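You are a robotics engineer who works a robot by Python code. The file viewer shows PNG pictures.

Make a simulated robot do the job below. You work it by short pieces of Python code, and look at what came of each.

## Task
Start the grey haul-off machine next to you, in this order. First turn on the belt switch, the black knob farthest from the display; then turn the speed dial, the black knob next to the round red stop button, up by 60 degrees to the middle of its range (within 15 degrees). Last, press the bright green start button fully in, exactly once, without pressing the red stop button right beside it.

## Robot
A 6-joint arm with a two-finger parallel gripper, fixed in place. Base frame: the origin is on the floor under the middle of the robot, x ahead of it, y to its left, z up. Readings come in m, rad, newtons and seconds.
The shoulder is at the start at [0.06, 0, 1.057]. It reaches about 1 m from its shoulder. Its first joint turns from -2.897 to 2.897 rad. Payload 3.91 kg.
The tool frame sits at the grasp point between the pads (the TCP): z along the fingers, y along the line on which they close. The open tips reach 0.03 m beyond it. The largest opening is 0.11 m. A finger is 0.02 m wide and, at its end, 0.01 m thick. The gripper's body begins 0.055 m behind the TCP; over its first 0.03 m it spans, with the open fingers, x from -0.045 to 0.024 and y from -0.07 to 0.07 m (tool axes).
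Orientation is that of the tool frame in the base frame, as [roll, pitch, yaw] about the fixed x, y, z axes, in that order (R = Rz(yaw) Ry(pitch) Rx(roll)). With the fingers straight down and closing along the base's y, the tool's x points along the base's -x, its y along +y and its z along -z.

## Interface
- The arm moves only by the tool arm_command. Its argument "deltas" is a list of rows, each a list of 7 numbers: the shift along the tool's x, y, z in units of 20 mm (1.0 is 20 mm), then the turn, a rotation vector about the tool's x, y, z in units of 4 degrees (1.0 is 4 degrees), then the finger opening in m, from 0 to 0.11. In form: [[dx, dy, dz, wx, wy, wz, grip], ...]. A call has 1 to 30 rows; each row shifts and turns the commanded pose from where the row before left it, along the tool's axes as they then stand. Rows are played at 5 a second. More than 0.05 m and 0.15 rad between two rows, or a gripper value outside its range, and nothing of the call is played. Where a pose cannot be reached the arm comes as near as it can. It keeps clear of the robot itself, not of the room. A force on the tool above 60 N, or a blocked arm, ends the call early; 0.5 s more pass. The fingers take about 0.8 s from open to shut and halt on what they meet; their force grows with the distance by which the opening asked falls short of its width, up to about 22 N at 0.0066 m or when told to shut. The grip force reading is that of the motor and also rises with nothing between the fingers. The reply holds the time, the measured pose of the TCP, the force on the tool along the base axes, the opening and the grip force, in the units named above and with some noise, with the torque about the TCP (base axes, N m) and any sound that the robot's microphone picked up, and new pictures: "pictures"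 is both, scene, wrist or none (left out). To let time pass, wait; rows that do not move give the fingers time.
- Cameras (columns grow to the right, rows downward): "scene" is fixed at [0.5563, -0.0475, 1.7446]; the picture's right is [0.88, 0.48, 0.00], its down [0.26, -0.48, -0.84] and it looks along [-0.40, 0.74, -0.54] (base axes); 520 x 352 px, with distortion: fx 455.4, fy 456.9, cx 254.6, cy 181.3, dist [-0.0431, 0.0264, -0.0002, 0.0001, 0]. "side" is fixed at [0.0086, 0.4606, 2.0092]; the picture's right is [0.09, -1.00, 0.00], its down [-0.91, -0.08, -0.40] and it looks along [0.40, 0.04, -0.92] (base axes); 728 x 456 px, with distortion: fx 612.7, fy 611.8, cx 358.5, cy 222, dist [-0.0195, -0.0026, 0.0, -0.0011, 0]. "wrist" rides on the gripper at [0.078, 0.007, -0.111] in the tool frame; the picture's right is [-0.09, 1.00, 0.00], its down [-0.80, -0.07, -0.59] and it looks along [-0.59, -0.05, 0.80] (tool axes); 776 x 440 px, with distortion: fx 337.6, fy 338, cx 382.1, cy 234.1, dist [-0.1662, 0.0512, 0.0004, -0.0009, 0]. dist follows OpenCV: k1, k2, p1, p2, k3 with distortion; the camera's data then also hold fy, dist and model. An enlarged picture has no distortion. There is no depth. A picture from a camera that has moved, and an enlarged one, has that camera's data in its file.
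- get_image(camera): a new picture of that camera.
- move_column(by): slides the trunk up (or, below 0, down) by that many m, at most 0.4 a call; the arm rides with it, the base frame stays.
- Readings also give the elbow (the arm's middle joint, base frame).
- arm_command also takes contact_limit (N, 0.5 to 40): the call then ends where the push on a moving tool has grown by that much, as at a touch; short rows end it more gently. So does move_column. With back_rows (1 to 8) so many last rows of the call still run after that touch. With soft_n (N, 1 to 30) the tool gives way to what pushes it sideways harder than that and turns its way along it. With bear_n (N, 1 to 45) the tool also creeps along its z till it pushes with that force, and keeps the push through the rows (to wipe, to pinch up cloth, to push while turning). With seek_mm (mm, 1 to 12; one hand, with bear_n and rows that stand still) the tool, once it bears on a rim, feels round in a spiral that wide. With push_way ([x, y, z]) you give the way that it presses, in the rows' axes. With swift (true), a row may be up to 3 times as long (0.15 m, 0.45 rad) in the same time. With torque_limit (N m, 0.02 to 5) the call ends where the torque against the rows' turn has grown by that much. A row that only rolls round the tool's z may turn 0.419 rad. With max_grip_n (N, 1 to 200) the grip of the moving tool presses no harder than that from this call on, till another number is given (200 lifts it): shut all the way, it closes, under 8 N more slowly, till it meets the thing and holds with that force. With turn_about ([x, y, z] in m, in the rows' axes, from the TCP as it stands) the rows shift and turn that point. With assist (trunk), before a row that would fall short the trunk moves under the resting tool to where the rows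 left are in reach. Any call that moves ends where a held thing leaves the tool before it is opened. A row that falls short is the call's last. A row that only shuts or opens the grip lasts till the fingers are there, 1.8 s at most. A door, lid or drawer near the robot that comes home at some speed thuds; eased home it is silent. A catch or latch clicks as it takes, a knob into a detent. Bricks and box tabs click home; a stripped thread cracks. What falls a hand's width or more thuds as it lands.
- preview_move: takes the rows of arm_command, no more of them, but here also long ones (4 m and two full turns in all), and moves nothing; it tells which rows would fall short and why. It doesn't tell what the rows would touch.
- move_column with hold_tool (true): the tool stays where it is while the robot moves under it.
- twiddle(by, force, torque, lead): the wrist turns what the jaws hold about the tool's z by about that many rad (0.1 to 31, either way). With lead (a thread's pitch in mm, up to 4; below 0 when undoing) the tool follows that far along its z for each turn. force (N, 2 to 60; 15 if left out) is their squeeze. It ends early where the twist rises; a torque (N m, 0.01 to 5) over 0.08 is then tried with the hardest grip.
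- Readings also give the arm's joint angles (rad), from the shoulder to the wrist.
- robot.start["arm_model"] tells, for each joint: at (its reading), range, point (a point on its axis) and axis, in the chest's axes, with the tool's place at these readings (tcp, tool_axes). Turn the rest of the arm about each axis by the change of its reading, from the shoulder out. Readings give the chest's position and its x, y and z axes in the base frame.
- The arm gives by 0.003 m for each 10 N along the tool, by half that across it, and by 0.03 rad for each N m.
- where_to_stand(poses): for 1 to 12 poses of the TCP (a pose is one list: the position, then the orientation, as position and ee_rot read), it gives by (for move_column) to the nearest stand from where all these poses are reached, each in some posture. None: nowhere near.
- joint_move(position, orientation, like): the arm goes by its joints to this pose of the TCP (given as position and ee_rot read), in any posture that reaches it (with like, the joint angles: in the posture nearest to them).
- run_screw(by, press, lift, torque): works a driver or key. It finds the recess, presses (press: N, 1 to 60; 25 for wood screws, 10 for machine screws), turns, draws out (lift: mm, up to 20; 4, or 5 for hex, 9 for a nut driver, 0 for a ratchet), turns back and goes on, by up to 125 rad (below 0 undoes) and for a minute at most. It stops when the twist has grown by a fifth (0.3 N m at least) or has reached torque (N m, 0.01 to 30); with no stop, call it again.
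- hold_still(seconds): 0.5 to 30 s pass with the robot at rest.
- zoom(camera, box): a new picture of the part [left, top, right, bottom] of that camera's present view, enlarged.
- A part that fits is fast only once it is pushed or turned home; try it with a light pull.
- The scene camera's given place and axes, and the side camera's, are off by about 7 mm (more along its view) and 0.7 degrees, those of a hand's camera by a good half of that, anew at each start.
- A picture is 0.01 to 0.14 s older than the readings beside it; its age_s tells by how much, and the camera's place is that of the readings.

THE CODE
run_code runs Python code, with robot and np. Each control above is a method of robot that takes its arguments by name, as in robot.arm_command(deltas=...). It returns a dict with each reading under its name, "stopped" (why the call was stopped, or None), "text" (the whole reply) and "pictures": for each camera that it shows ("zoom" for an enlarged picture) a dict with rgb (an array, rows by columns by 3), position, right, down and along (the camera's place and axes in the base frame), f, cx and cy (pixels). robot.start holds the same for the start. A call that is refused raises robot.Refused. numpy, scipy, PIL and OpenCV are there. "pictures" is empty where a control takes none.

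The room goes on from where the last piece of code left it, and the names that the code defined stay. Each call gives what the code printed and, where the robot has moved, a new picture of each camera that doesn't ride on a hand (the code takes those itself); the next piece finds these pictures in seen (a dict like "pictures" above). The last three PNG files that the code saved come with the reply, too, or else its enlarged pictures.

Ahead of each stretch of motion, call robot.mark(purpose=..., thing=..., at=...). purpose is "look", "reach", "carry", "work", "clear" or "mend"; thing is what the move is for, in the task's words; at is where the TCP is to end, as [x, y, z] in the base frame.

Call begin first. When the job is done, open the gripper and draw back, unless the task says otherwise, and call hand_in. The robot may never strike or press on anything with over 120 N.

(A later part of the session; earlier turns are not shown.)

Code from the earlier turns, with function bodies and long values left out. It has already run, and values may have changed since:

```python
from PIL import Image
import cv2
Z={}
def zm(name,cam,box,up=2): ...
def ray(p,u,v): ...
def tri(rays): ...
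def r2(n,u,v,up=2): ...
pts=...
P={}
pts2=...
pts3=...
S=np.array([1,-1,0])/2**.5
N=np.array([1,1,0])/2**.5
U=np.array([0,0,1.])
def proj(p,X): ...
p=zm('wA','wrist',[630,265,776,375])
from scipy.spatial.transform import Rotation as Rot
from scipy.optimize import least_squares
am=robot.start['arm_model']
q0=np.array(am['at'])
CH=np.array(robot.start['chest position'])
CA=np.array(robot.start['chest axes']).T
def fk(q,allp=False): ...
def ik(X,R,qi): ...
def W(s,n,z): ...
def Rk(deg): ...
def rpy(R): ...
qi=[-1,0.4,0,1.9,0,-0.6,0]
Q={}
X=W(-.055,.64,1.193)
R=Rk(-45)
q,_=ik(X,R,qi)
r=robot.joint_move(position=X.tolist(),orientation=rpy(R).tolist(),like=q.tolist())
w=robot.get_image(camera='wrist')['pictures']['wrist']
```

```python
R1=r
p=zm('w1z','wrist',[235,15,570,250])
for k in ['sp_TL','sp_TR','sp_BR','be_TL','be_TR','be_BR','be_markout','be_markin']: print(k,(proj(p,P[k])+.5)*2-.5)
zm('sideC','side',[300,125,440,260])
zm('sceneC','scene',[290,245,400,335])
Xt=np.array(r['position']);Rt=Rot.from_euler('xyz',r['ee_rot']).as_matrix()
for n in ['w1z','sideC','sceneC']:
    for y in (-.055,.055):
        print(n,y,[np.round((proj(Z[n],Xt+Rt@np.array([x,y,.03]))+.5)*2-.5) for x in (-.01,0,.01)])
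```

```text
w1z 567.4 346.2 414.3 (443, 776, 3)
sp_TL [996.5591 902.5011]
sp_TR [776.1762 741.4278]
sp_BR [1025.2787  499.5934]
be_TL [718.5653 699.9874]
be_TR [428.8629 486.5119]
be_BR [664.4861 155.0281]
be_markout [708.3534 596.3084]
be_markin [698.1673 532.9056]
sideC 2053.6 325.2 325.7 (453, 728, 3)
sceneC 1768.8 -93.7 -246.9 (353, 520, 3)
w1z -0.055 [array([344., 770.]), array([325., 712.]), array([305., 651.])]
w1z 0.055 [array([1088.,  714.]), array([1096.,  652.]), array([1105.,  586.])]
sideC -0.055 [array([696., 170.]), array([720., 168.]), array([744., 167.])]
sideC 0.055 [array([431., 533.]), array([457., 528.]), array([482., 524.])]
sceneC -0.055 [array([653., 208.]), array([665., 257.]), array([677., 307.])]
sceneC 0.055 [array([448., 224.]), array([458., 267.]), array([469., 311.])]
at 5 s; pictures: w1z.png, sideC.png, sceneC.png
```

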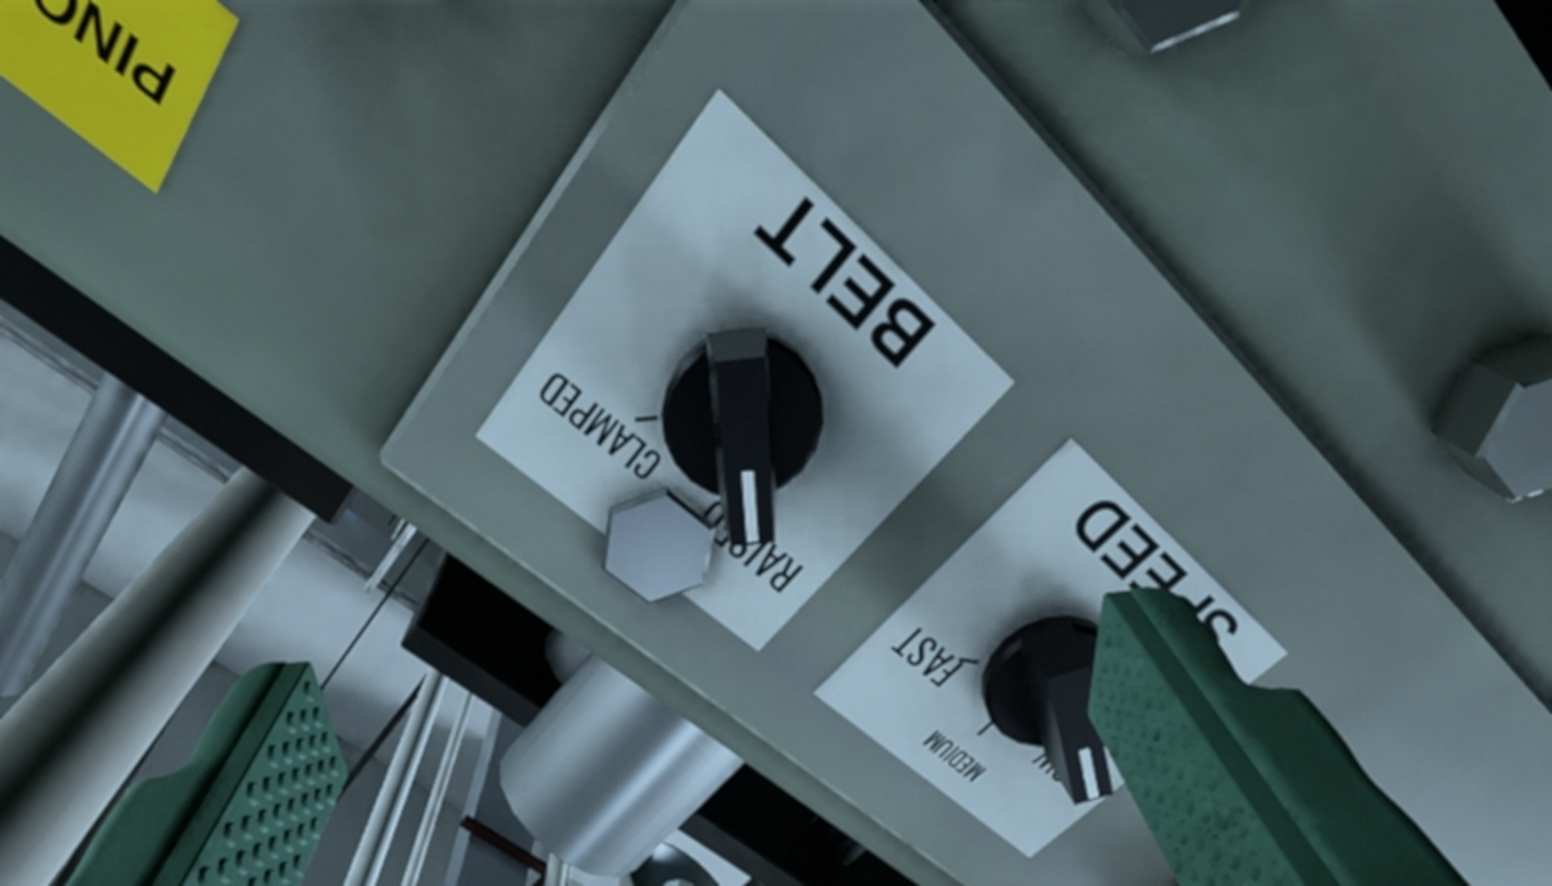

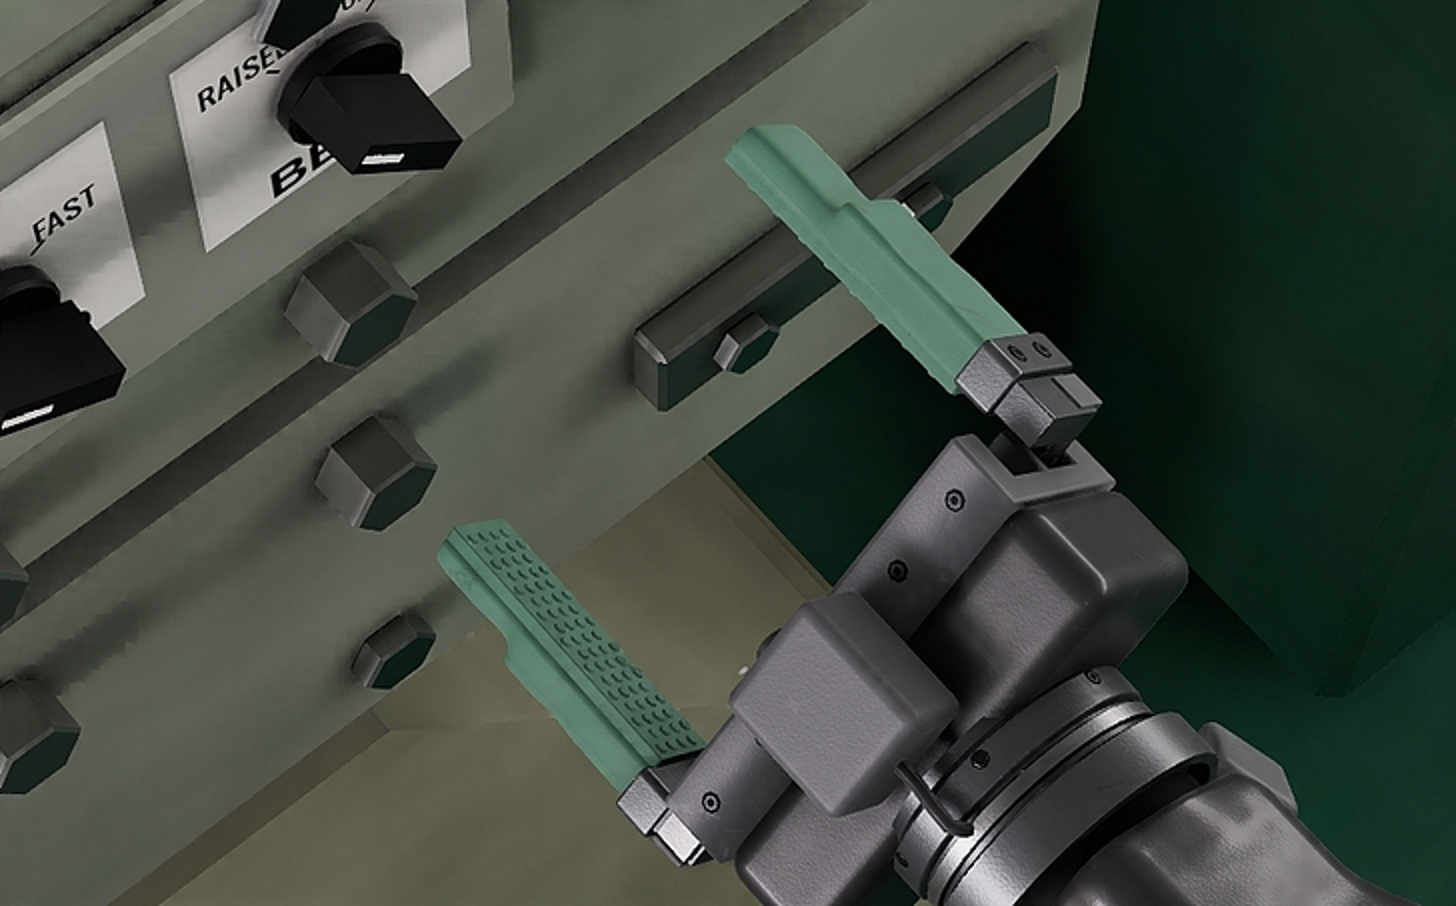

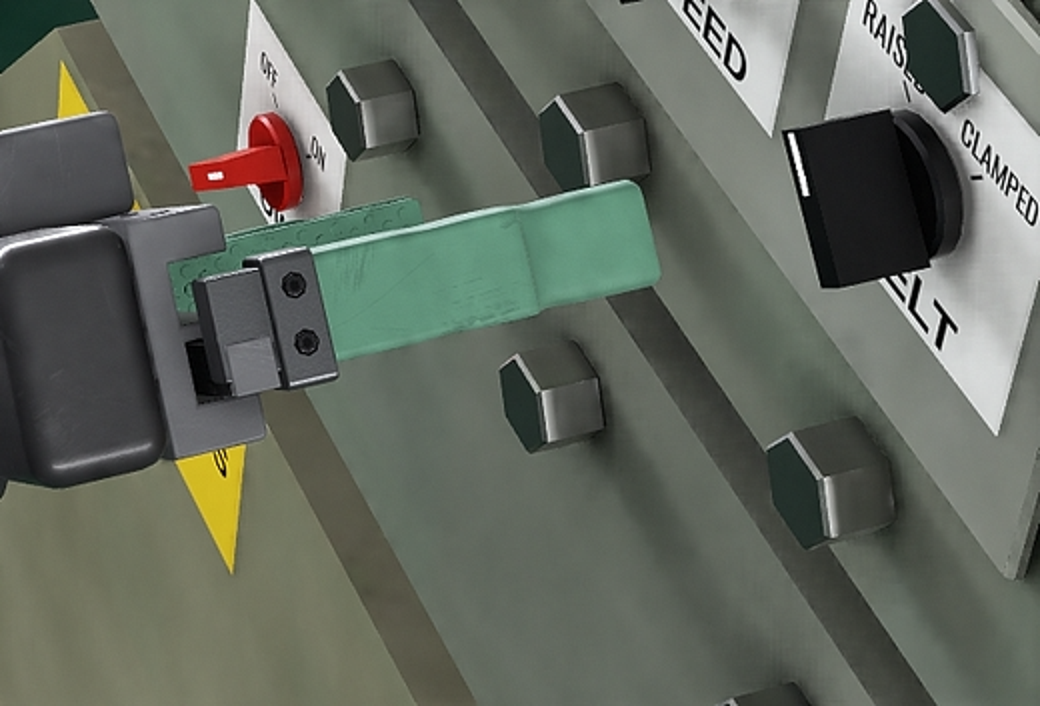

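```python
OBS=[]
for k,(a,b) in {**pts,**pts3}.items(): OBS+= [('sideA',k,a),('sceneA',k,b)]
for k,(a,b) in pts2.items():
    k='sp_TL' if k=='sp_TL2' else k
    OBS+= [('sideB',k,a),('sceneB',k,b)]
def add(n,**kw):
    for k,v in kw.items(): OBS.append((n,k,v))
add('w1z',be_BR=(719,89),be_BL=(1014,382),be_TR=(475,436),be_TL=(759,651),sp_BR=(1071,438),sp_TR=(814,692),sp_TL=(1029,857),sp_BL=(1288,653),be_markout=(752,542),be_markin=(748,471),clamp_tick=(646,419),med_tick=(987,728))
add('sideA',be_BL=(773,583),sp_BL=(338,891))
add('wA',start_BR=(878,284),start_TR=(945,342),start_BL=(1211,135),start_TL=(1289,192),stop_BR=(504,450),stop_TR=(558,508),stop_BL=(750,340),stop_TL=(811,398),sp_TL=(496,792),start=(1215,331),stop=(748,522))
add('sideB',start_TL=(542,627),start_BL=(563,654),stop_TL=(871,398),stop_BL=(888,425),sp_BL=(1287,257))
def T(x,y,z=.03): return Xt+Rt@np.array([x,y,z])
FIX=[('w1z',T(.01,-.055),(308,661),5),('w1z',T(-.01,-.055),(347,772),5),('w1z',T(.01,.055),(1104,595),5),('w1z',T(-.01,.055),(1089,715),5),
('sideC',T(-.01,.055),(454,527),4),('sideC',T(.01,.055),(505,519),4),('sideC',T(-.01,-.055),(725,160),4),
('sceneC',T(-.01,.055),(416,198),5),('sceneC',T(-.01,-.061),(637,180),8),('sceneC',T(.01,-.061),(661,283),8)]
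def camof(n): return 0 if n.startswith('side') else 1 if n.startswith('scene') else 2
def adj(p,c):
    M=np.c_[p['right'],p['down'],p['along']];M2=M@Rot.from_rotvec(c[3:]).as_matrix()
    q=dict(p);q['position']=p['position']+M@c[:3];q['right'],q['down'],q['along']=M2.T;return q
def BA():
    names=sorted({k for _,k,_ in OBS}); wn=sorted({n for n,_,_ in OBS if camof(n)==2})
    X0=[tri([r2(n,*uv) for n,kk,uv in OBS if kk==k])[0] for k in names]
    nw=len(wn)
    def cams(x):
        C=x[:18].reshape(3,6);E=x[18:18+6*nw].reshape(-1,6)
        return C,E,{n:adj(Z[n],C[camof(n)]+(E[wn.index(n)] if n in wn else 0)) for n in {o[0] for o in OBS+FIX}}
    def f(x):
        C,E,cs=cams(x);XX=dict(zip(names,x[18+6*nw:].reshape(-1,3)))
        res=[((proj(cs[n],XX[k])+.5)*2-.5-uv)/(1.5 if '_T' in k or '_B' in k else 3) for n,k,uv in OBS]
        res+=[((proj(cs[n],X)+.5)*2-.5-uv)/s for n,X,uv,s in FIX]
        sg=np.array([.005,.005,.008,.008,.008,.008]);res+=[C[0]/sg,C[1]/sg,C[2]/(sg*.55),(E/np.array([.0005]*3+[.002]*3)).ravel()]
        return np.concatenate(res)
    s=least_squares(f,np.r_[np.zeros(18+6*nw),np.ravel(X0)],x_scale=.001)
    C,E,cs=cams(s.x);XX=dict(zip(names,s.x[18+6*nw:].reshape(-1,3)))
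    sd=np.sqrt(np.diag(np.linalg.inv(s.jac.T@s.jac)))[18+6*nw:].reshape(-1,3)
    print('cost',s.cost,len(s.fun),len(s.x),'max',np.abs(s.fun).max());print(C);print(E)
    for (k,X),d in zip(XX.items(),sd): print(k,np.round([X@S,X@N,X[2]],4),d)
    return C,XX
C,XX=BA()
def sn(X): return np.array([X@S,X@N,X[2]])
for k in ('be','sp'):
    print(k,sn(np.mean([XX[k+'_'+c] for c in ('TL','TR','BL','BR')],0)),sn(np.mean([XX[k+'_c%d'%c] for c in (1,2,3,4)],0)))
```

```text
cost 13.231677589079808 234 138 max 1.4139109340438936
[[ 0.0002  0.      0.0061 -0.0015 -0.0065 -0.0026]
 [ 0.0033 -0.0034  0.0001 -0.0113  0.0042 -0.0011]
 [-0.0001 -0.0007 -0.0013 -0.0017 -0.0017  0.0051]]
[[ 0.     -0.0001 -0.0001 -0.      0.0002 -0.0003]
 [-0.      0.0001  0.0001 -0.0003 -0.0005  0.0013]]
be_BL [-0.0969  0.7745  1.139 ] [0.0005 0.0007 0.0006]
be_BR [-0.0157  0.7744  1.1393] [0.0006 0.0006 0.0006]
be_TL [-0.097   0.7741  1.22  ] [0.0005 0.0006 0.0005]
be_TR [-0.0159  0.7741  1.2203] [0.0006 0.0006 0.0005]
be_b1 [-0.064   0.7652  1.1967] [0.0007 0.0008 0.0011]
be_b2 [-0.0399  0.7657  1.1715] [0.0008 0.0008 0.0011]
be_c1 [-0.0662  0.7437  1.1957] [0.0007 0.0007 0.0011]
be_c2 [-0.0408  0.7438  1.171 ] [0.0007 0.0007 0.0011]
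be_c3 [-0.0471  0.7439  1.1639] [0.0007 0.0008 0.0011]
be_c4 [-0.0719  0.7437  1.1891] [0.0007 0.0007 0.0011]
be_markin [-0.0583  0.7434  1.1816] [0.0006 0.0007 0.0006]
be_markout [-0.0685  0.7438  1.1916] [0.0006 0.0007 0.0006]
clamp_tick [-0.0421  0.7742  1.1939] [0.0007 0.0007 0.0007]
fast_tick [-0.1387  0.7744  1.1887] [0.0008 0.0009 0.0012]
med_tick [-0.156   0.7742  1.1994] [0.0006 0.0008 0.0007]
sp_BL [-0.1965  0.7743  1.1386] [0.0005 0.0008 0.0007]
sp_BR [-0.1154  0.7747  1.1389] [0.0005 0.0007 0.0006]
sp_TL [-0.1964  0.7739  1.2196] [0.0006 0.0008 0.0006]
sp_TR [-0.1153  0.7741  1.2197] [0.0005 0.0006 0.0005]
sp_b1 [-0.1663  0.7646  1.1945] [0.0008 0.0009 0.0012]
sp_c1 [-0.1696  0.7446  1.1918] [0.0007 0.0009 0.0012]
sp_c2 [-0.1388  0.7434  1.1762] [0.0007 0.0008 0.0012]
sp_c3 [-0.1424  0.7431  1.1672] [0.0007 0.0009 0.0012]
sp_c4 [-0.1731  0.7437  1.1842] [0.0007 0.0009 0.0012]
sp_markin [-0.1582  0.7435  1.1806] [0.0007 0.0009 0.0012]
sp_markout [-0.1705  0.744   1.1872] [0.0007 0.0009 0.0012]
start [-0.3102  0.76    1.2038] [0.0008 0.0012 0.0009]
start_BL [-0.3326  0.7735  1.1726] [0.0008 0.0013 0.0009]
start_BR [-0.2879  0.7741  1.1724] [0.0007 0.0011 0.0008]
start_TL [-0.3324  0.7734  1.1844] [0.0008 0.0013 0.0009]
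start_TR [-0.2879  0.7735  1.1845] [0.0007 0.0011 0.0008]
stop [-0.2504  0.76    1.2034] [0.0007 0.001  0.0008]
stop_BL [-0.2696  0.774   1.1722] [0.0007 0.0011 0.0008]
stop_BR [-0.2315  0.7743  1.1721] [0.0006 0.0009 0.0007]
stop_TL [-0.2696  0.7735  1.1842] [0.0007 0.0011 0.0008]
stop_TR [-0.2316  0.7739  1.1841] [0.0006 0.0009 0.0007]
be [-0.0564  0.7743  1.1796] [-0.0565  0.7438  1.1799]
sp [-0.1559  0.7743  1.1792] [-0.156   0.7437  1.1798]
at 5 s; pictures: none, as the robot has not moved
```

```python
def pose(r): return np.array(r['position']),Rot.from_euler('xyz',r['ee_rot']).as_matrix()
def show(r):
    X,R=pose(r);x=-R[:,0];F=np.array(r['contact_force']);Tq=np.array(r['ft_torque'])
    print('snz',sn(X),'ang %.1f'%np.degrees(np.arctan2(x@S,x@U)),'zaxis',sn(R[:,2]),'F',sn(F),'T',sn(Tq),'open',r['opening'],'gf',r['grasp_force'],'stopped',r['stopped'])
CMD=[W(-.055,.64,1.193),Rk(-45)]
def rows_for(path):
    X,R=CMD;rows=[]
    for X2,R2,g in path:
        rows.append(list(R.T@(X2-X)/.02)+list(np.degrees(Rot.from_matrix(R.T@R2).as_rotvec())/4)+[g]);X,R=X2,R2
    return [[float(v) for v in w] for w in rows]
def go(path,**kw):
    r=robot.arm_command(deltas=rows_for(path),**kw)
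    CMD[:]=pose(r) if r['stopped'] else path[-1][:2]
    print(r['text']);show(r);return r
def sm(t): t=np.clip(t,0,1);return t*t*(3-2*t)
BE=(-.0564,1.1796);SP=(-.1559,1.1794);ST=(-.3102,1.2036)
path=[]
for t in np.linspace(0,1,11)[1:]:
    a=sm(t/.6)
    path.append((W(-.055+(BE[0]+.055)*a,.64+(.729-.64)*sm(t),1.193+(BE[1]-1.193)*a),Rk(-45),.034))
robot.mark(purpose='reach',thing='belt switch',at=path[-1][0].tolist())
r=go(path)
zm('w2z','wrist',[280,90,500,270])
zm('sideD','side',[270,100,370,190])
zm('sceneD','scene',[345,235,425,305])
```

```text
time: 6.9
position: [0.4774, 0.555, 1.1806]
ee_rot: [-1.572, 0.785, -0.787]
contact_force: [0.4, 1.1, 0.4]
ft_torque: [-0.01, -0.02, -0.01]
opening: 0.0344
grasp_force: 0.1
joint angles: [-1.096, 0.637, 0.0, 1.443, 0.585, -0.59, -1.288]
elbow: [0.1568, 0.1931, 1.4332]
joints allow a turn about the tool's z of: [4.189, -1.745]
trunk travel left (down, up): [-0.472, 0.068]
chest position: [-0.0001, 0.0017, 1.0568]
chest axes: [[1.0, 0.0, -0.0004], [0.0, 1.0, -0.0016], [0.0004, 0.0016, 1.0]]
snz [-0.0549  0.73    1.1806] ang -45.0 zaxis [ 0.0008  1.     -0.0009] F [-0.495   1.0607  0.4   ] T [ 0.0071 -0.0212 -0.01  ] open 0.0344 gf 0.1 stopped None
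w2z 792.6 367.4 356.2 (443, 776, 3)
sideD 3078.6 557.5 614.1 (453, 728, 3)
sceneD 2275.4 -395.5 -268.0 (353, 520, 3)
at 7 s; pictures: scene, side, w2z.png, sideD.png, sceneD.png
```

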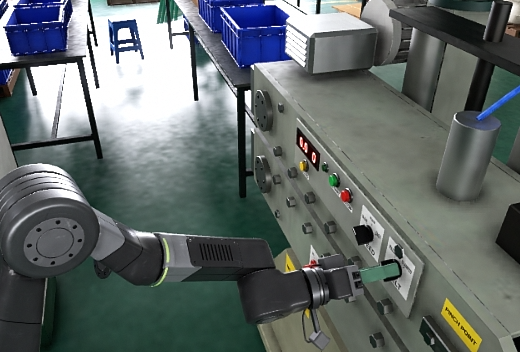

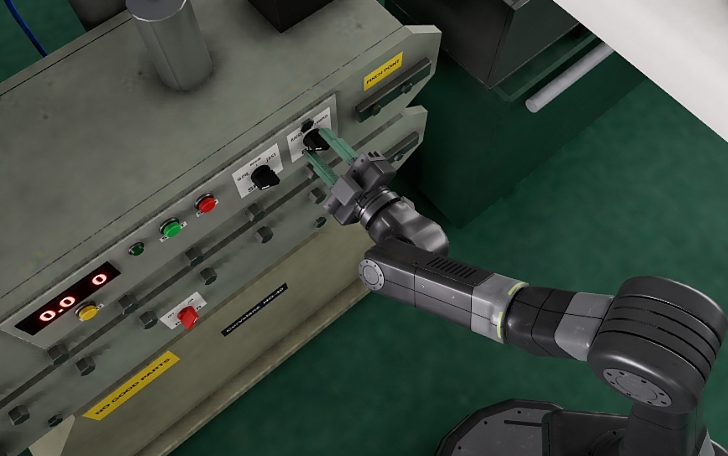

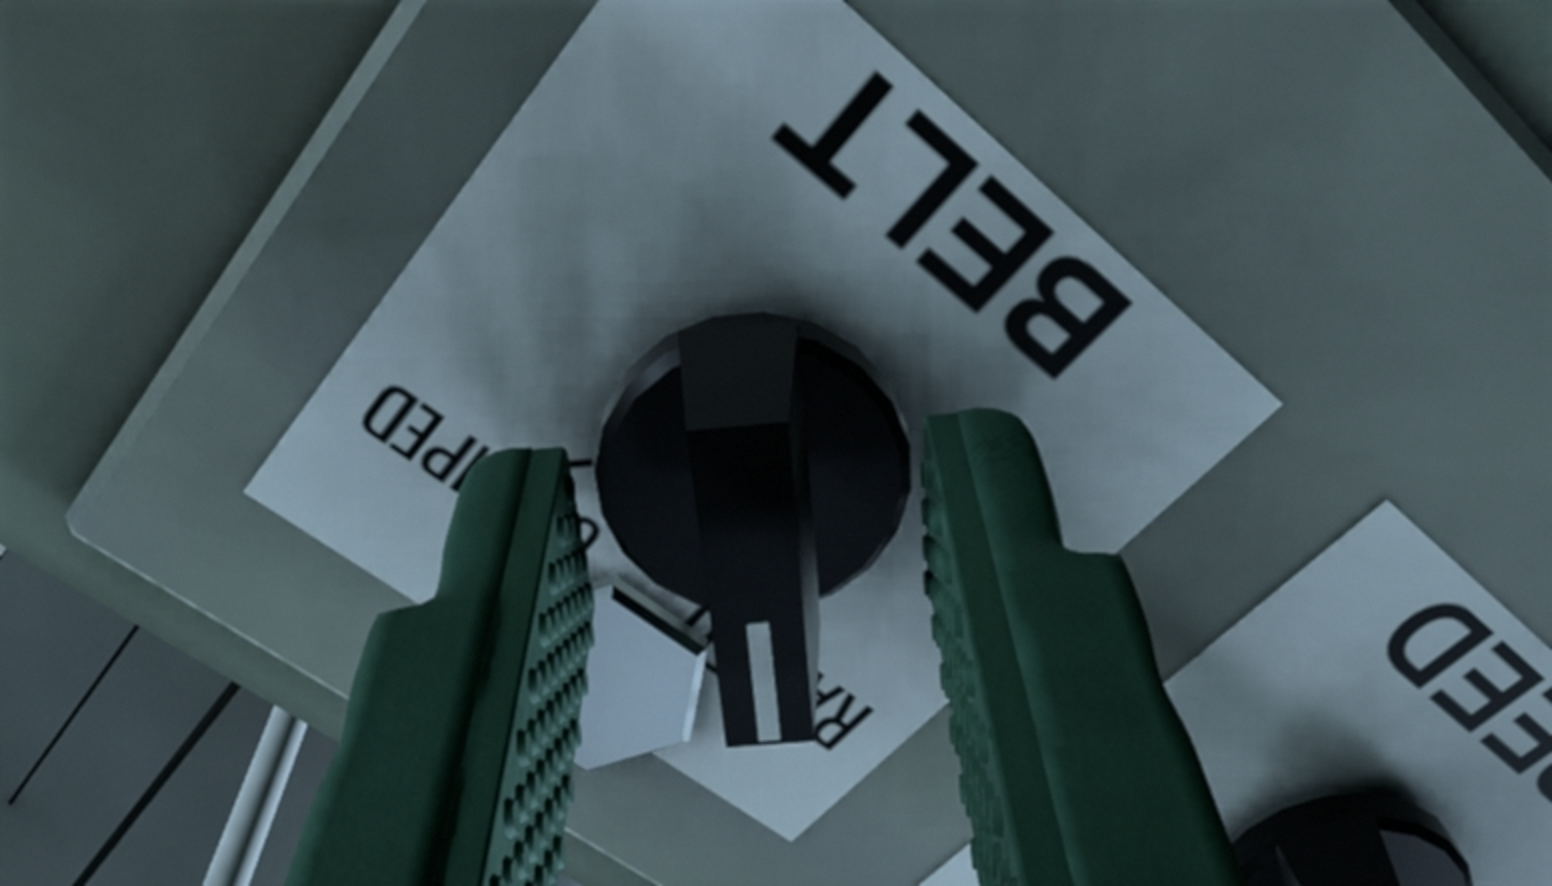

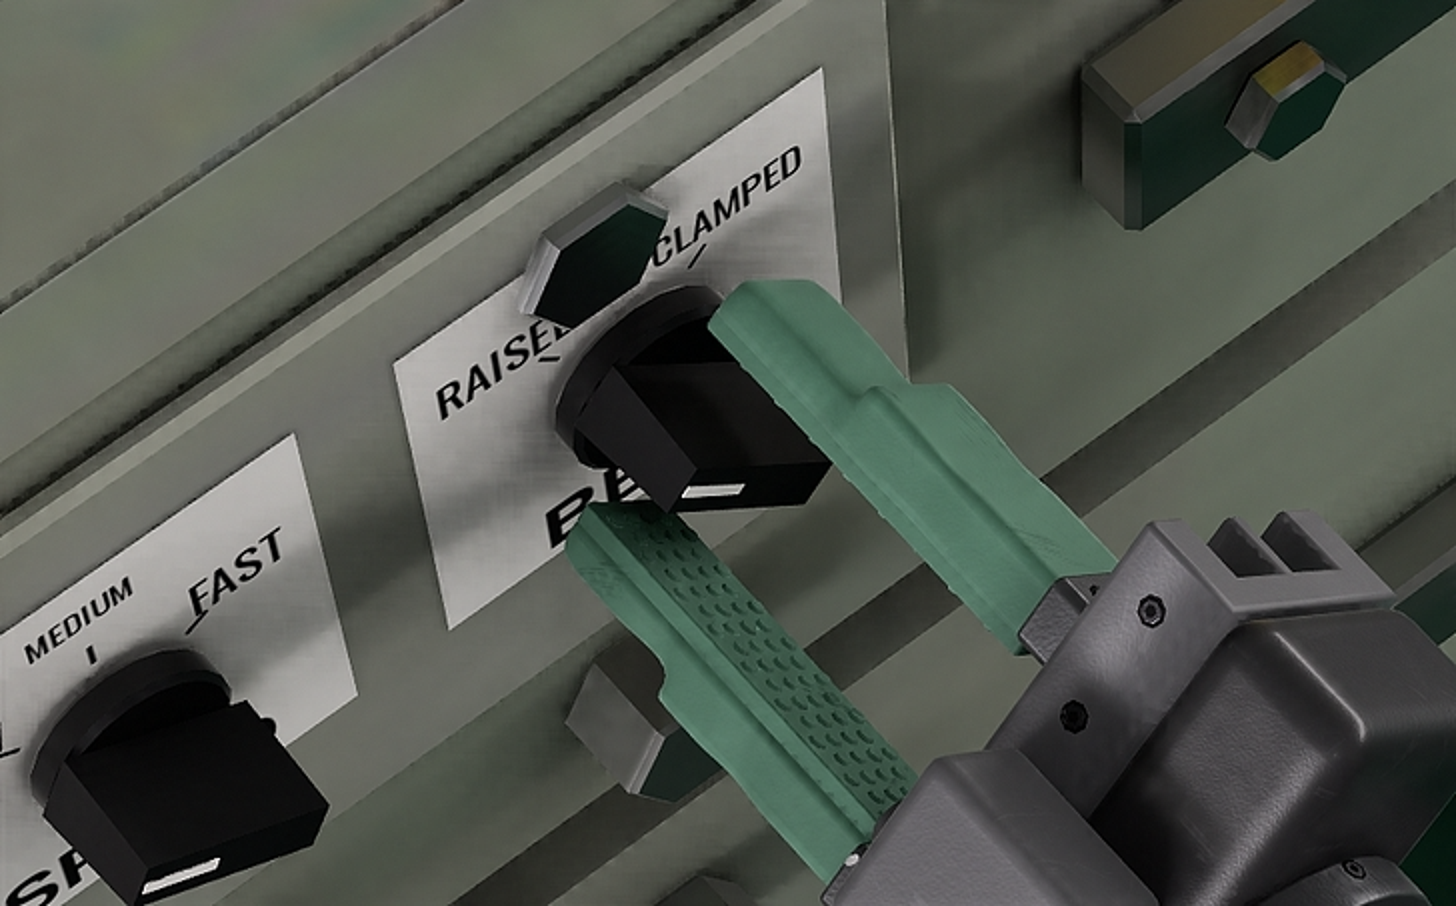

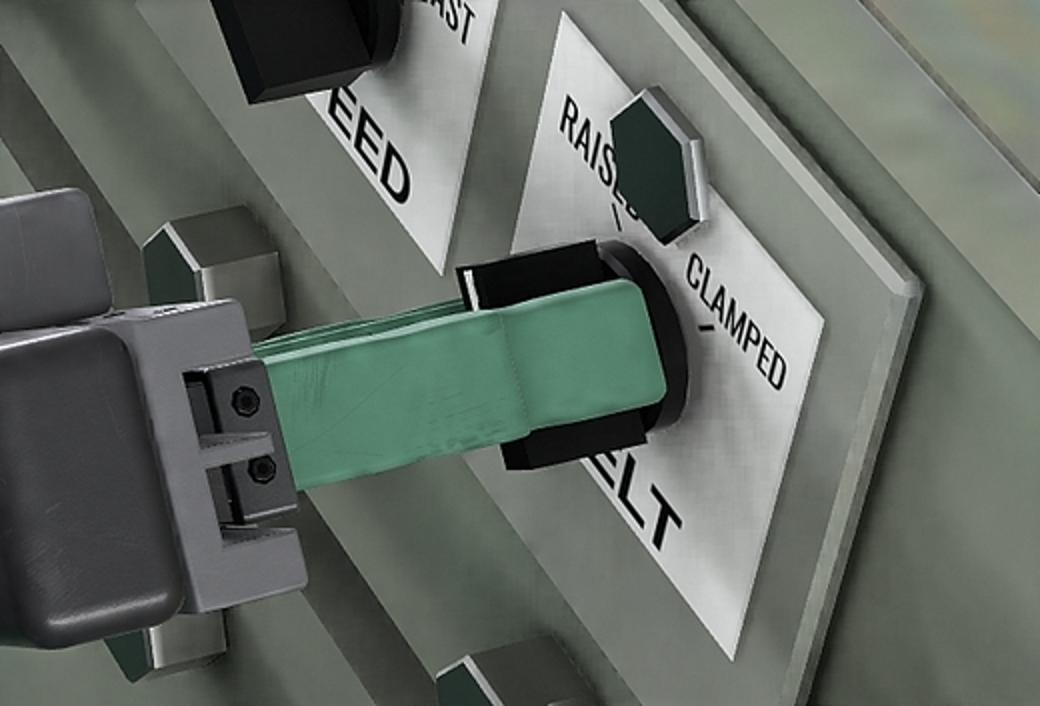

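```python
Xt,Rt=pose(r)
add('w2z',be_BL=(1283,404),be_TR=(243,492),be_TL=(791,842),sp_BR=(1387,499),be_markout=(769,740),be_markin=(758,623),be_c1=(727,747),be_c4=(813,741),be_c2=(686,431),be_c3=(787,422))
h=.0172
FIX+=[('w2z',T(.01,-h),(565,447),6),('w2z',T(.01,h),(927,416),6),('sideD',T(-.01,h),(587,505),5),('sideD',T(-.01,-h),(708,326),5)]
C,XX=BA()
for k in ('be','sp'):
    c=np.mean([XX[k+'_'+c] for c in ('TL','TR','BL','BR')],0);c2=np.mean([XX[k+'_c%d'%c] for c in (1,2,3,4)],0)
    print(k,sn(c),sn(c2),Rt.T@(c-Xt),Rt.T@(c2-Xt))
```

```text
cost 27.135849875886457 268 144 max 2.7619117370448407
[[-0.0002  0.0005  0.0043 -0.0005 -0.0054 -0.0018]
 [ 0.0022 -0.0041 -0.0023 -0.012   0.0053 -0.0011]
 [-0.     -0.0009 -0.0028 -0.0019 -0.0044  0.0039]]
[[ 0.0001 -0.0001  0.0005 -0.0001 -0.0006 -0.0009]
 [-0.0001 -0.0002 -0.0005  0.0007  0.0002 -0.0009]
 [-0.0001  0.0003  0.     -0.0011 -0.0004  0.0025]]
be_BL [-0.0961  0.7747  1.1392] [0.0003 0.0005 0.0004]
be_BR [-0.0148  0.7747  1.1394] [0.0004 0.0005 0.0004]
be_TL [-0.0962  0.7743  1.2203] [0.0003 0.0004 0.0004]
be_TR [-0.015   0.7744  1.2206] [0.0004 0.0004 0.0004]
be_b1 [-0.0631  0.7654  1.197 ] [0.0006 0.0007 0.001 ]
be_b2 [-0.0389  0.7659  1.1717] [0.0007 0.0007 0.001 ]
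be_c1 [-0.0651  0.7441  1.1956] [0.0004 0.0005 0.0004]
be_c2 [-0.0398  0.7442  1.1708] [0.0004 0.0005 0.0004]
be_c3 [-0.046   0.744   1.1643] [0.0004 0.0005 0.0004]
be_c4 [-0.071   0.7439  1.1893] [0.0004 0.0005 0.0004]
be_markin [-0.0574  0.7436  1.1818] [0.0004 0.0005 0.0004]
be_markout [-0.0676  0.7439  1.192 ] [0.0004 0.0005 0.0004]
clamp_tick [-0.0412  0.7744  1.1942] [0.0005 0.0006 0.0006]
fast_tick [-0.138   0.7747  1.1889] [0.0007 0.0008 0.0011]
med_tick [-0.1553  0.7744  1.1997] [0.0005 0.0007 0.0007]
sp_BL [-0.1959  0.7747  1.1388] [0.0004 0.0006 0.0006]
sp_BR [-0.1146  0.7749  1.1392] [0.0003 0.0005 0.0004]
sp_TL [-0.1959  0.7742  1.2199] [0.0004 0.0006 0.0005]
sp_TR [-0.1146  0.7744  1.2201] [0.0004 0.0005 0.0004]
sp_b1 [-0.1657  0.7649  1.1947] [0.0007 0.0008 0.0011]
sp_c1 [-0.169   0.7448  1.192 ] [0.0007 0.0008 0.0011]
sp_c2 [-0.1381  0.7436  1.1763] [0.0006 0.0007 0.0011]
sp_c3 [-0.1417  0.7433  1.1673] [0.0007 0.0007 0.0011]
sp_c4 [-0.1725  0.7439  1.1843] [0.0007 0.0008 0.0012]
sp_markin [-0.1576  0.7438  1.1807] [0.0007 0.0008 0.0011]
sp_markout [-0.1699  0.7442  1.1873] [0.0007 0.0008 0.0012]
start [-0.3099  0.7604  1.2039] [0.0007 0.001  0.0008]
start_BL [-0.3322  0.7741  1.1726] [0.0007 0.0011 0.0008]
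start_BR [-0.2875  0.7746  1.1724] [0.0006 0.0009 0.0007]
start_TL [-0.3321  0.7739  1.1844] [0.0007 0.0011 0.0008]
start_TR [-0.2875  0.7739  1.1846] [0.0006 0.0009 0.0007]
stop [-0.25    0.7604  1.2037] [0.0007 0.0009 0.0008]
stop_BL [-0.2691  0.7745  1.1723] [0.0006 0.0009 0.0007]
stop_BR [-0.231   0.7746  1.1723] [0.0005 0.0007 0.0007]
stop_TL [-0.2691  0.774   1.1843] [0.0006 0.0009 0.0007]
stop_TR [-0.2311  0.7743  1.1843] [0.0005 0.0007 0.0006]
be [-0.0555  0.7745  1.1799] [-0.0555  0.7441  1.18  ] [-0.      0.001   0.0445] [-0.      0.0009  0.0141]
sp [-0.1552  0.7745  1.1795] [-0.1553  0.7439  1.18  ] [-0.0703  0.0717  0.0444] [-0.0707  0.0714  0.0138]
at 7 s; pictures: none, as the robot has not moved
```

```python
Xb=W(-.0568,.729,1.1793)
robot.mark(purpose='work',thing='belt switch',at=Xb.tolist())
r=go([(Xb,Rk(-45),0.0)]*4)
if 0.005<r['opening']<0.016 and np.linalg.norm(r['contact_force'])<12:
    r=go([(Xb,Rk(-45+90*sm(t)),0.0) for t in np.linspace(0,1,18)[1:]],torque_limit=0.6)
zm('w3z','wrist',[280,90,500,270],1)
zm('sideE','side',[270,100,370,190],1)
zm('sceneE','scene',[345,235,425,305],1)
```

```text
time: 8.2
position: [0.4773, 0.5551, 1.1805]
ee_rot: [-1.575, 0.785, -0.791]
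contact_force: [3.0, 0.2, -0.1]
mean force: [2.53, -0.61, -0.23]
ft_torque: [-0.04, 0.1, -0.19]
opening: 0.0114
grasp_force: 21.9
joint angles: [-1.098, 0.635, 0.0, 1.443, 0.592, -0.59, -1.293]
elbow: [0.1568, 0.1931, 1.4332]
joints allow a turn about the tool's z of: [4.189, -1.745]
trunk travel left (down, up): [-0.472, 0.068]
chest position: [0.0013, 0.002, 1.056]
chest axes: [[1.0, -0.0001, -0.0008], [0.0001, 1.0, -0.0015], [0.0008, 0.0015, 1.0]]
snz [-0.055   0.73    1.1805] ang -45.0 zaxis [ 0.0026  1.     -0.003 ] F [ 1.9799  2.2627 -0.1   ] T [-0.099   0.0424 -0.19  ] open 0.0114 gf 21.9 stopped None
time: 11.9
position: [0.4751, 0.5556, 1.1799]
ee_rot: [1.563, 0.787, 2.347]
contact_force: [2.3, -4.2, 2.9]
ft_torque: [0.14, -0.14, -0.06]
opening: 0.0114
grasp_force: 21.9
joint angles: [-1.098, 0.641, 0.0, 1.443, 0.583, -0.602, 0.284]
elbow: [0.1591, 0.1925, 1.4314]
joints allow a turn about the tool's z of: [2.618, -3.316]
trunk travel left (down, up): [-0.472, 0.068]
chest position: [0.0008, 0.0006, 1.0572]
chest axes: [[1.0, -0.0001, -0.0005], [0.0001, 1.0, -0.0008], [0.0005, 0.0008, 1.0]]
heard: click
snz [-0.0569  0.7288  1.1799] ang 44.9 zaxis [0.0037 1.     0.0055] F [ 4.5962 -1.3435  2.9   ] T [ 0.198 -0.    -0.06 ] open 0.0114 gf 21.9 stopped None
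w3z 792.6 367.4 356.2 (443, 776, 3)
sideE 3078.6 557.5 614.1 (453, 728, 3)
sceneE 2275.4 -395.5 -268.0 (353, 520, 3)
at 12 s; pictures: scene, side, w3z.png, sideE.png, sceneE.png
```

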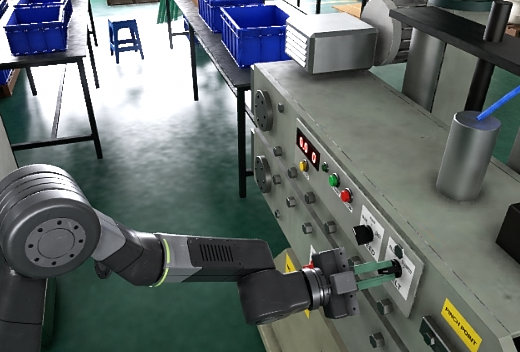

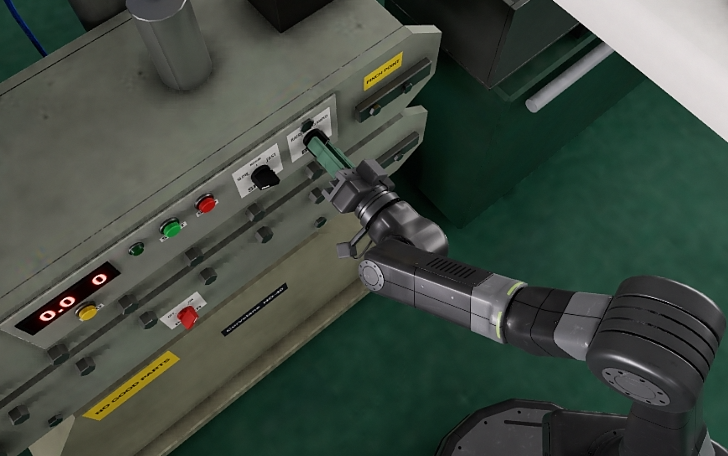

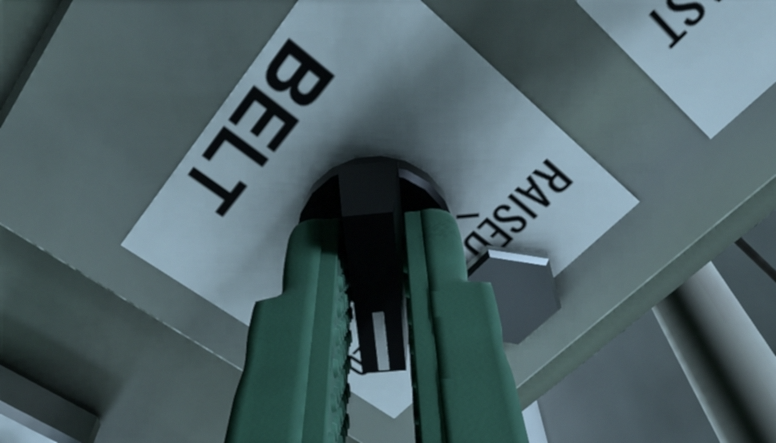

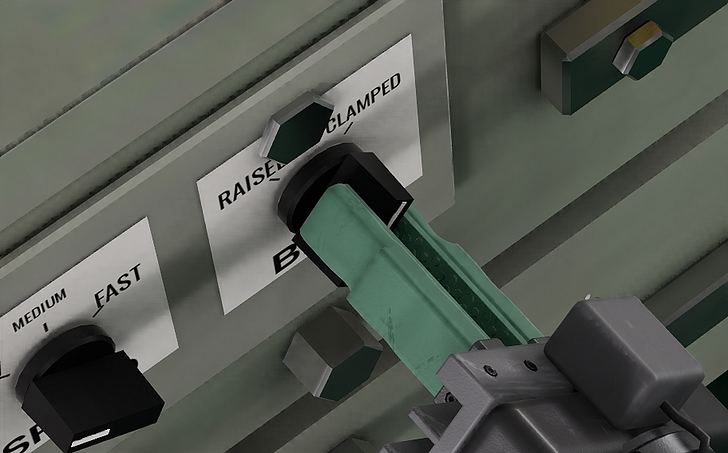

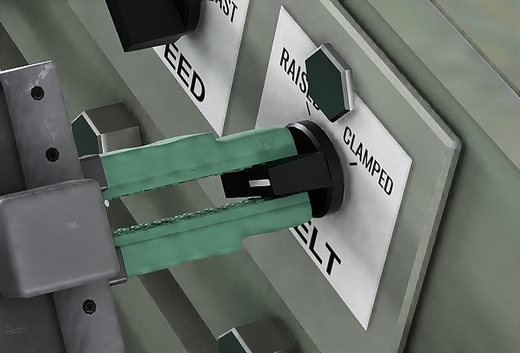

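```python
s0,z0=-.0568,1.1793
robot.mark(purpose='clear',thing='belt switch',at=W(s0,.701,z0).tolist())
r=go([(Xb,Rk(45),.034)]*2+[(W(s0,n,z0),Rk(45),.034) for n in (.723,.712,.701)])
assert not r['stopped'] and r['opening']>.03
s1,z1=-.1563,1.1791
path=[]
def trap(t,e=.25):
    t=np.clip(t,0,1);v=1/(1-e)
    return v*t*t/(2*e) if t<e else 1-v*(1-t)**2/(2*e) if t>1-e else v*(t-e/2)
for i in range(1,23):
    a=trap(i/17)
    n=.701-.008*sm(i/5)+.036*sm((i-13)/9)
    path.append((W(s0+(s1-s0)*a,n,z0+(z1-z0)*a),Rk(45-105*a),.034))
Xs=path[-1][0]
robot.mark(purpose='reach',thing='speed dial',at=Xs.tolist())
r=go(path)
zm('w4z','wrist',[260,60,520,280])
zm('sideF','side',[222,105,352,215],1)
zm('sceneF','scene',[325,200,425,305],1)
```

```text
time: 14.1
position: [0.4557, 0.5371, 1.1784]
ee_rot: [1.567, 0.787, 2.358]
contact_force: [-0.2, 0.8, -0.9]
ft_torque: [0.03, 0.01, 0.0]
opening: 0.0343
grasp_force: 0.1
joint angles: [-1.119, 0.593, 0.0, 1.532, 0.571, -0.639, 0.307]
elbow: [0.1484, 0.178, 1.4408]
joints allow a turn about the tool's z of: [2.618, -3.316]
trunk travel left (down, up): [-0.472, 0.068]
chest position: [0.0008, 0.0013, 1.0571]
chest axes: [[1.0, 0.0, -0.0002], [0.0, 1.0, -0.0015], [0.0002, 0.0015, 1.0]]
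snz [-0.0576  0.702   1.1784] ang 44.9 zaxis [-0.0045  1.      0.0027] F [-0.7071  0.4243 -0.9   ] T [0.0141 0.0283 0.    ] open 0.0343 gf 0.1 stopped None
time: 18.9
position: [0.4054, 0.6267, 1.1777]
ee_rot: [-1.571, 0.523, -0.789]
contact_force: [0.4, 0.7, 0.2]
ft_torque: [-0.03, -0.01, -0.02]
opening: 0.0343
grasp_force: 0.1
joint angles: [-1.257, 0.684, 0.0, 1.318, 0.887, -0.628, -1.829]
elbow: [0.1318, 0.2242, 1.4198]
joints allow a turn about the tool's z of: [4.712, -1.047]
trunk travel left (down, up): [-0.472, 0.068]
chest position: [0.0008, 0.0017, 1.0571]
chest axes: [[1.0, 0.0, -0.0002], [0.0, 1.0, -0.0018], [0.0002, 0.0018, 1.0]]
snz [-0.1565  0.7298  1.1777] ang -60.0 zaxis [ 0.0035  1.     -0.0002] F [-0.2121  0.7778  0.2   ] T [-0.0141 -0.0283 -0.02  ] open 0.0343 gf 0.1 stopped None
w4z 636.6 370.7 353.3 (443, 776, 3)
sideF 2518.2 658.0 482.0 (453, 728, 3)
sceneF 1522.4 -145.0 -62.5 (353, 520, 3)
at 19 s; pictures: scene, side, w4z.png, sideF.png, sceneF.png
```

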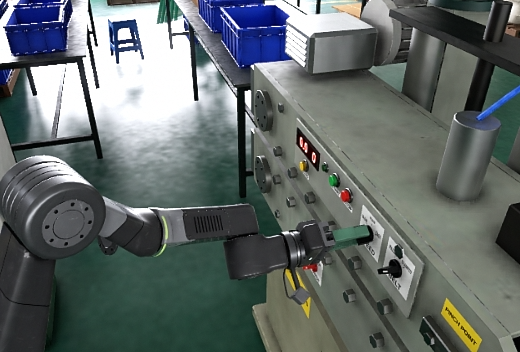

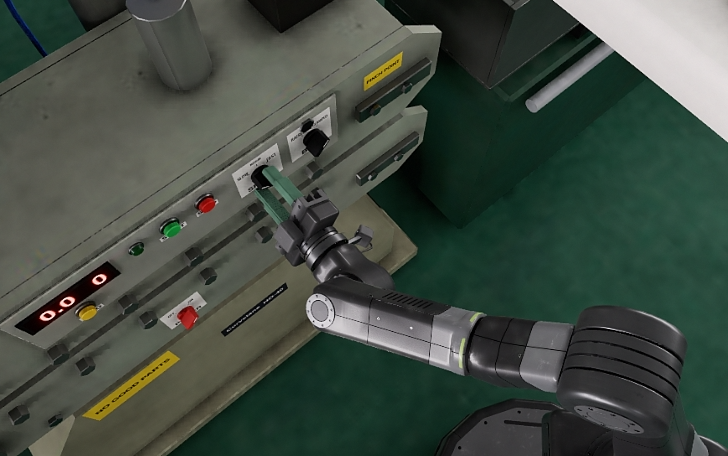

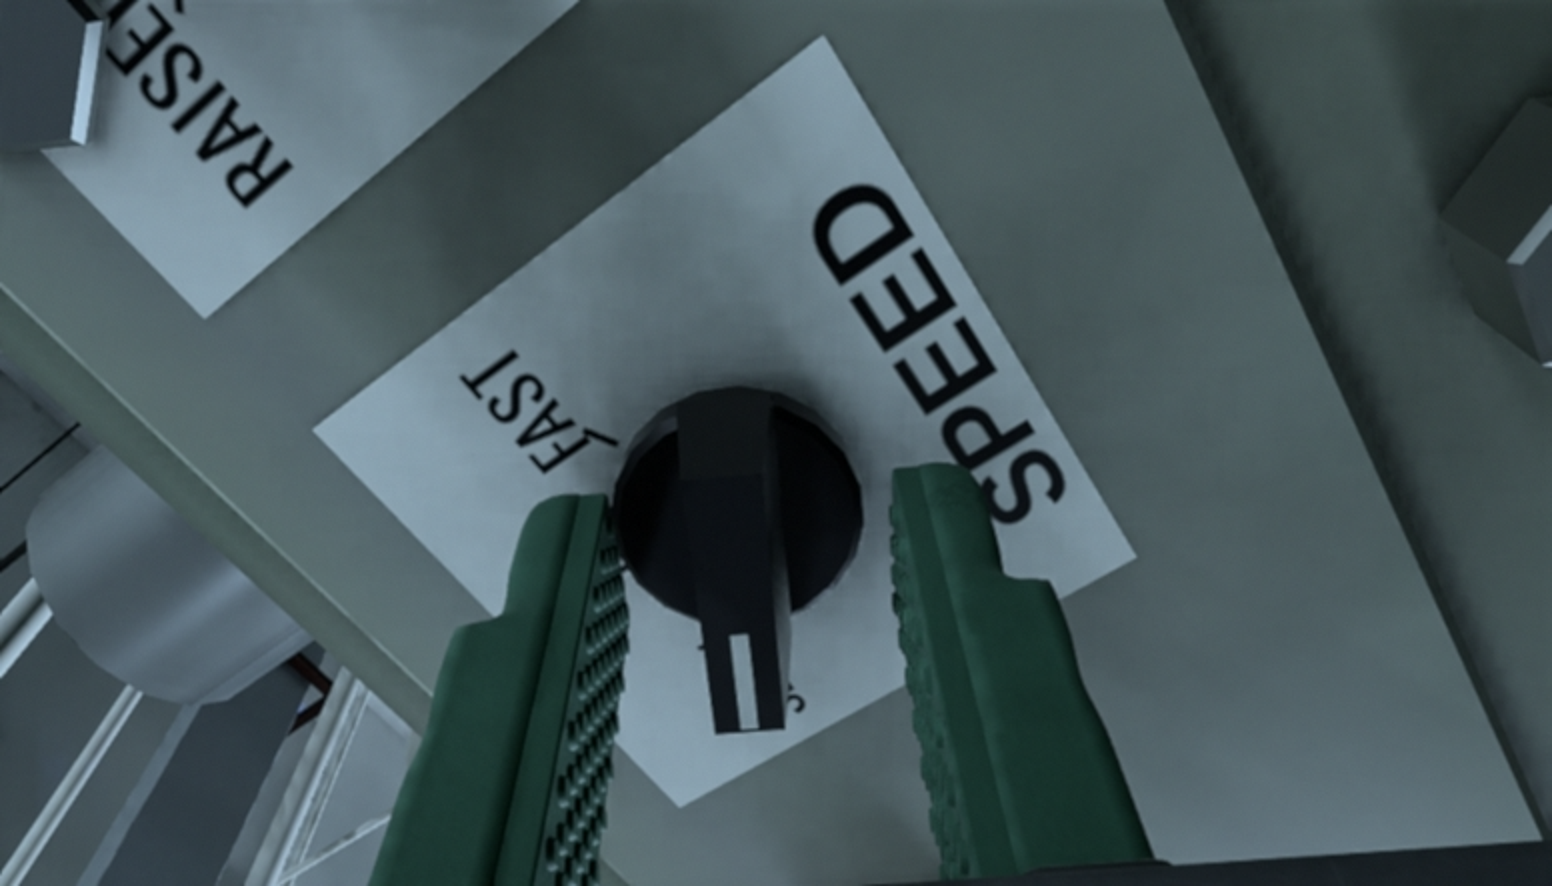

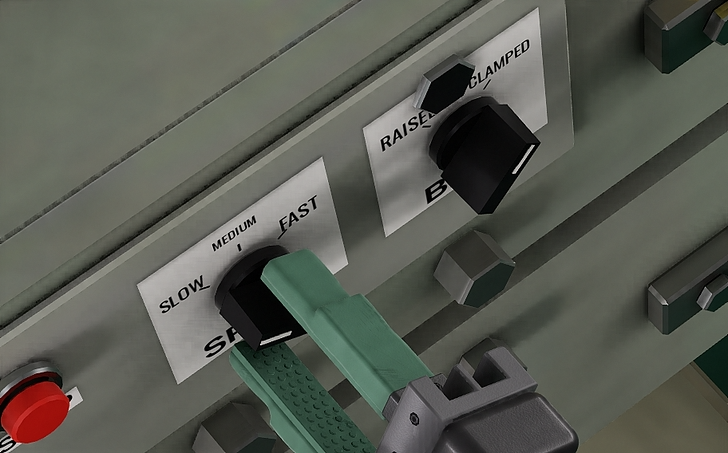

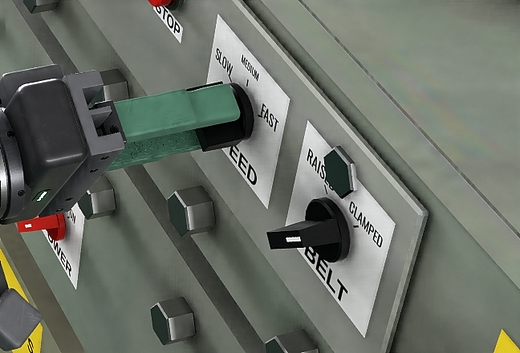

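```python
Xs=W(-.1557,.729,1.1803)
robot.mark(purpose='work',thing='speed dial',at=Xs.tolist())
r=go([(Xs,Rk(-60),0.0)]*4)
if 0.005<r['opening']<0.016 and np.linalg.norm(r['contact_force'])<12:
    r=go([(Xs,Rk(-60+60*sm(t)),0.0) for t in np.linspace(0,1,13)[1:]],torque_limit=0.6)
zm('w5z','wrist',[260,60,620,280])
zm('sideG','side',[222,105,352,215],1)
zm('sceneG','scene',[290,120,425,305],1)
```

```text
time: 19.8
position: [0.4049, 0.6268, 1.1815]
ee_rot: [-1.571, 0.523, -0.789]
contact_force: [1.5, -0.4, 2.3]
mean force: [0.76, -0.72, 1.32]
ft_torque: [0.03, 0.01, -0.03]
opening: 0.0111
grasp_force: 22.1
joint angles: [-1.255, 0.681, 0.0, 1.314, 0.894, -0.623, -1.836]
elbow: [0.1307, 0.2225, 1.4222]
joints allow a turn about the tool's z of: [4.712, -1.047]
trunk travel left (down, up): [-0.472, 0.068]
chest position: [0.0008, 0.0014, 1.0572]
chest axes: [[1.0, -0.0001, -0.0001], [0.0001, 1.0, -0.0015], [0.0001, 0.0015, 1.0]]
snz [-0.1569  0.7295  1.1815] ang -60.0 zaxis [ 0.0035  1.     -0.0002] F [1.3435 0.7778 2.3   ] T [ 0.0141  0.0283 -0.03  ] open 0.0111 gf 22.1 stopped None
time: 22.5
position: [0.4059, 0.6257, 1.1818]
ee_rot: [-1.025, 1.567, -0.241]
contact_force: [0.5, -4.2, 3.8]
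ft_torque: [0.01, -0.07, 0.02]
opening: 0.0111
grasp_force: 21.9
joint angles: [-1.255, 0.682, 0.0, 1.316, 0.885, -0.628, -0.784]
elbow: [0.1338, 0.2212, 1.4238]
joints allow a turn about the tool's z of: [3.665, -2.094]
trunk travel left (down, up): [-0.472, 0.068]
chest position: [0.0006, 0.001, 1.0571]
chest axes: [[1.0, 0.0001, -0.0001], [-0.0001, 1.0, -0.0012], [0.0001, 0.0012, 1.0]]
heard: click
snz [-0.1554  0.7295  1.1818] ang -0.2 zaxis [0.0014 1.     0.002 ] F [ 3.3234 -2.6163  3.8   ] T [ 0.0566 -0.0424  0.02  ] open 0.0111 gf 21.9 stopped None
w5z 605.6 263.4 352.8 (443, 776, 3)
sideG 2518.2 658.0 482.0 (453, 728, 3)
sceneG 865.7 63.0 116.7 (353, 520, 3)
at 22 s; pictures: scene, side, w5z.png, sideG.png, sceneG.png
```

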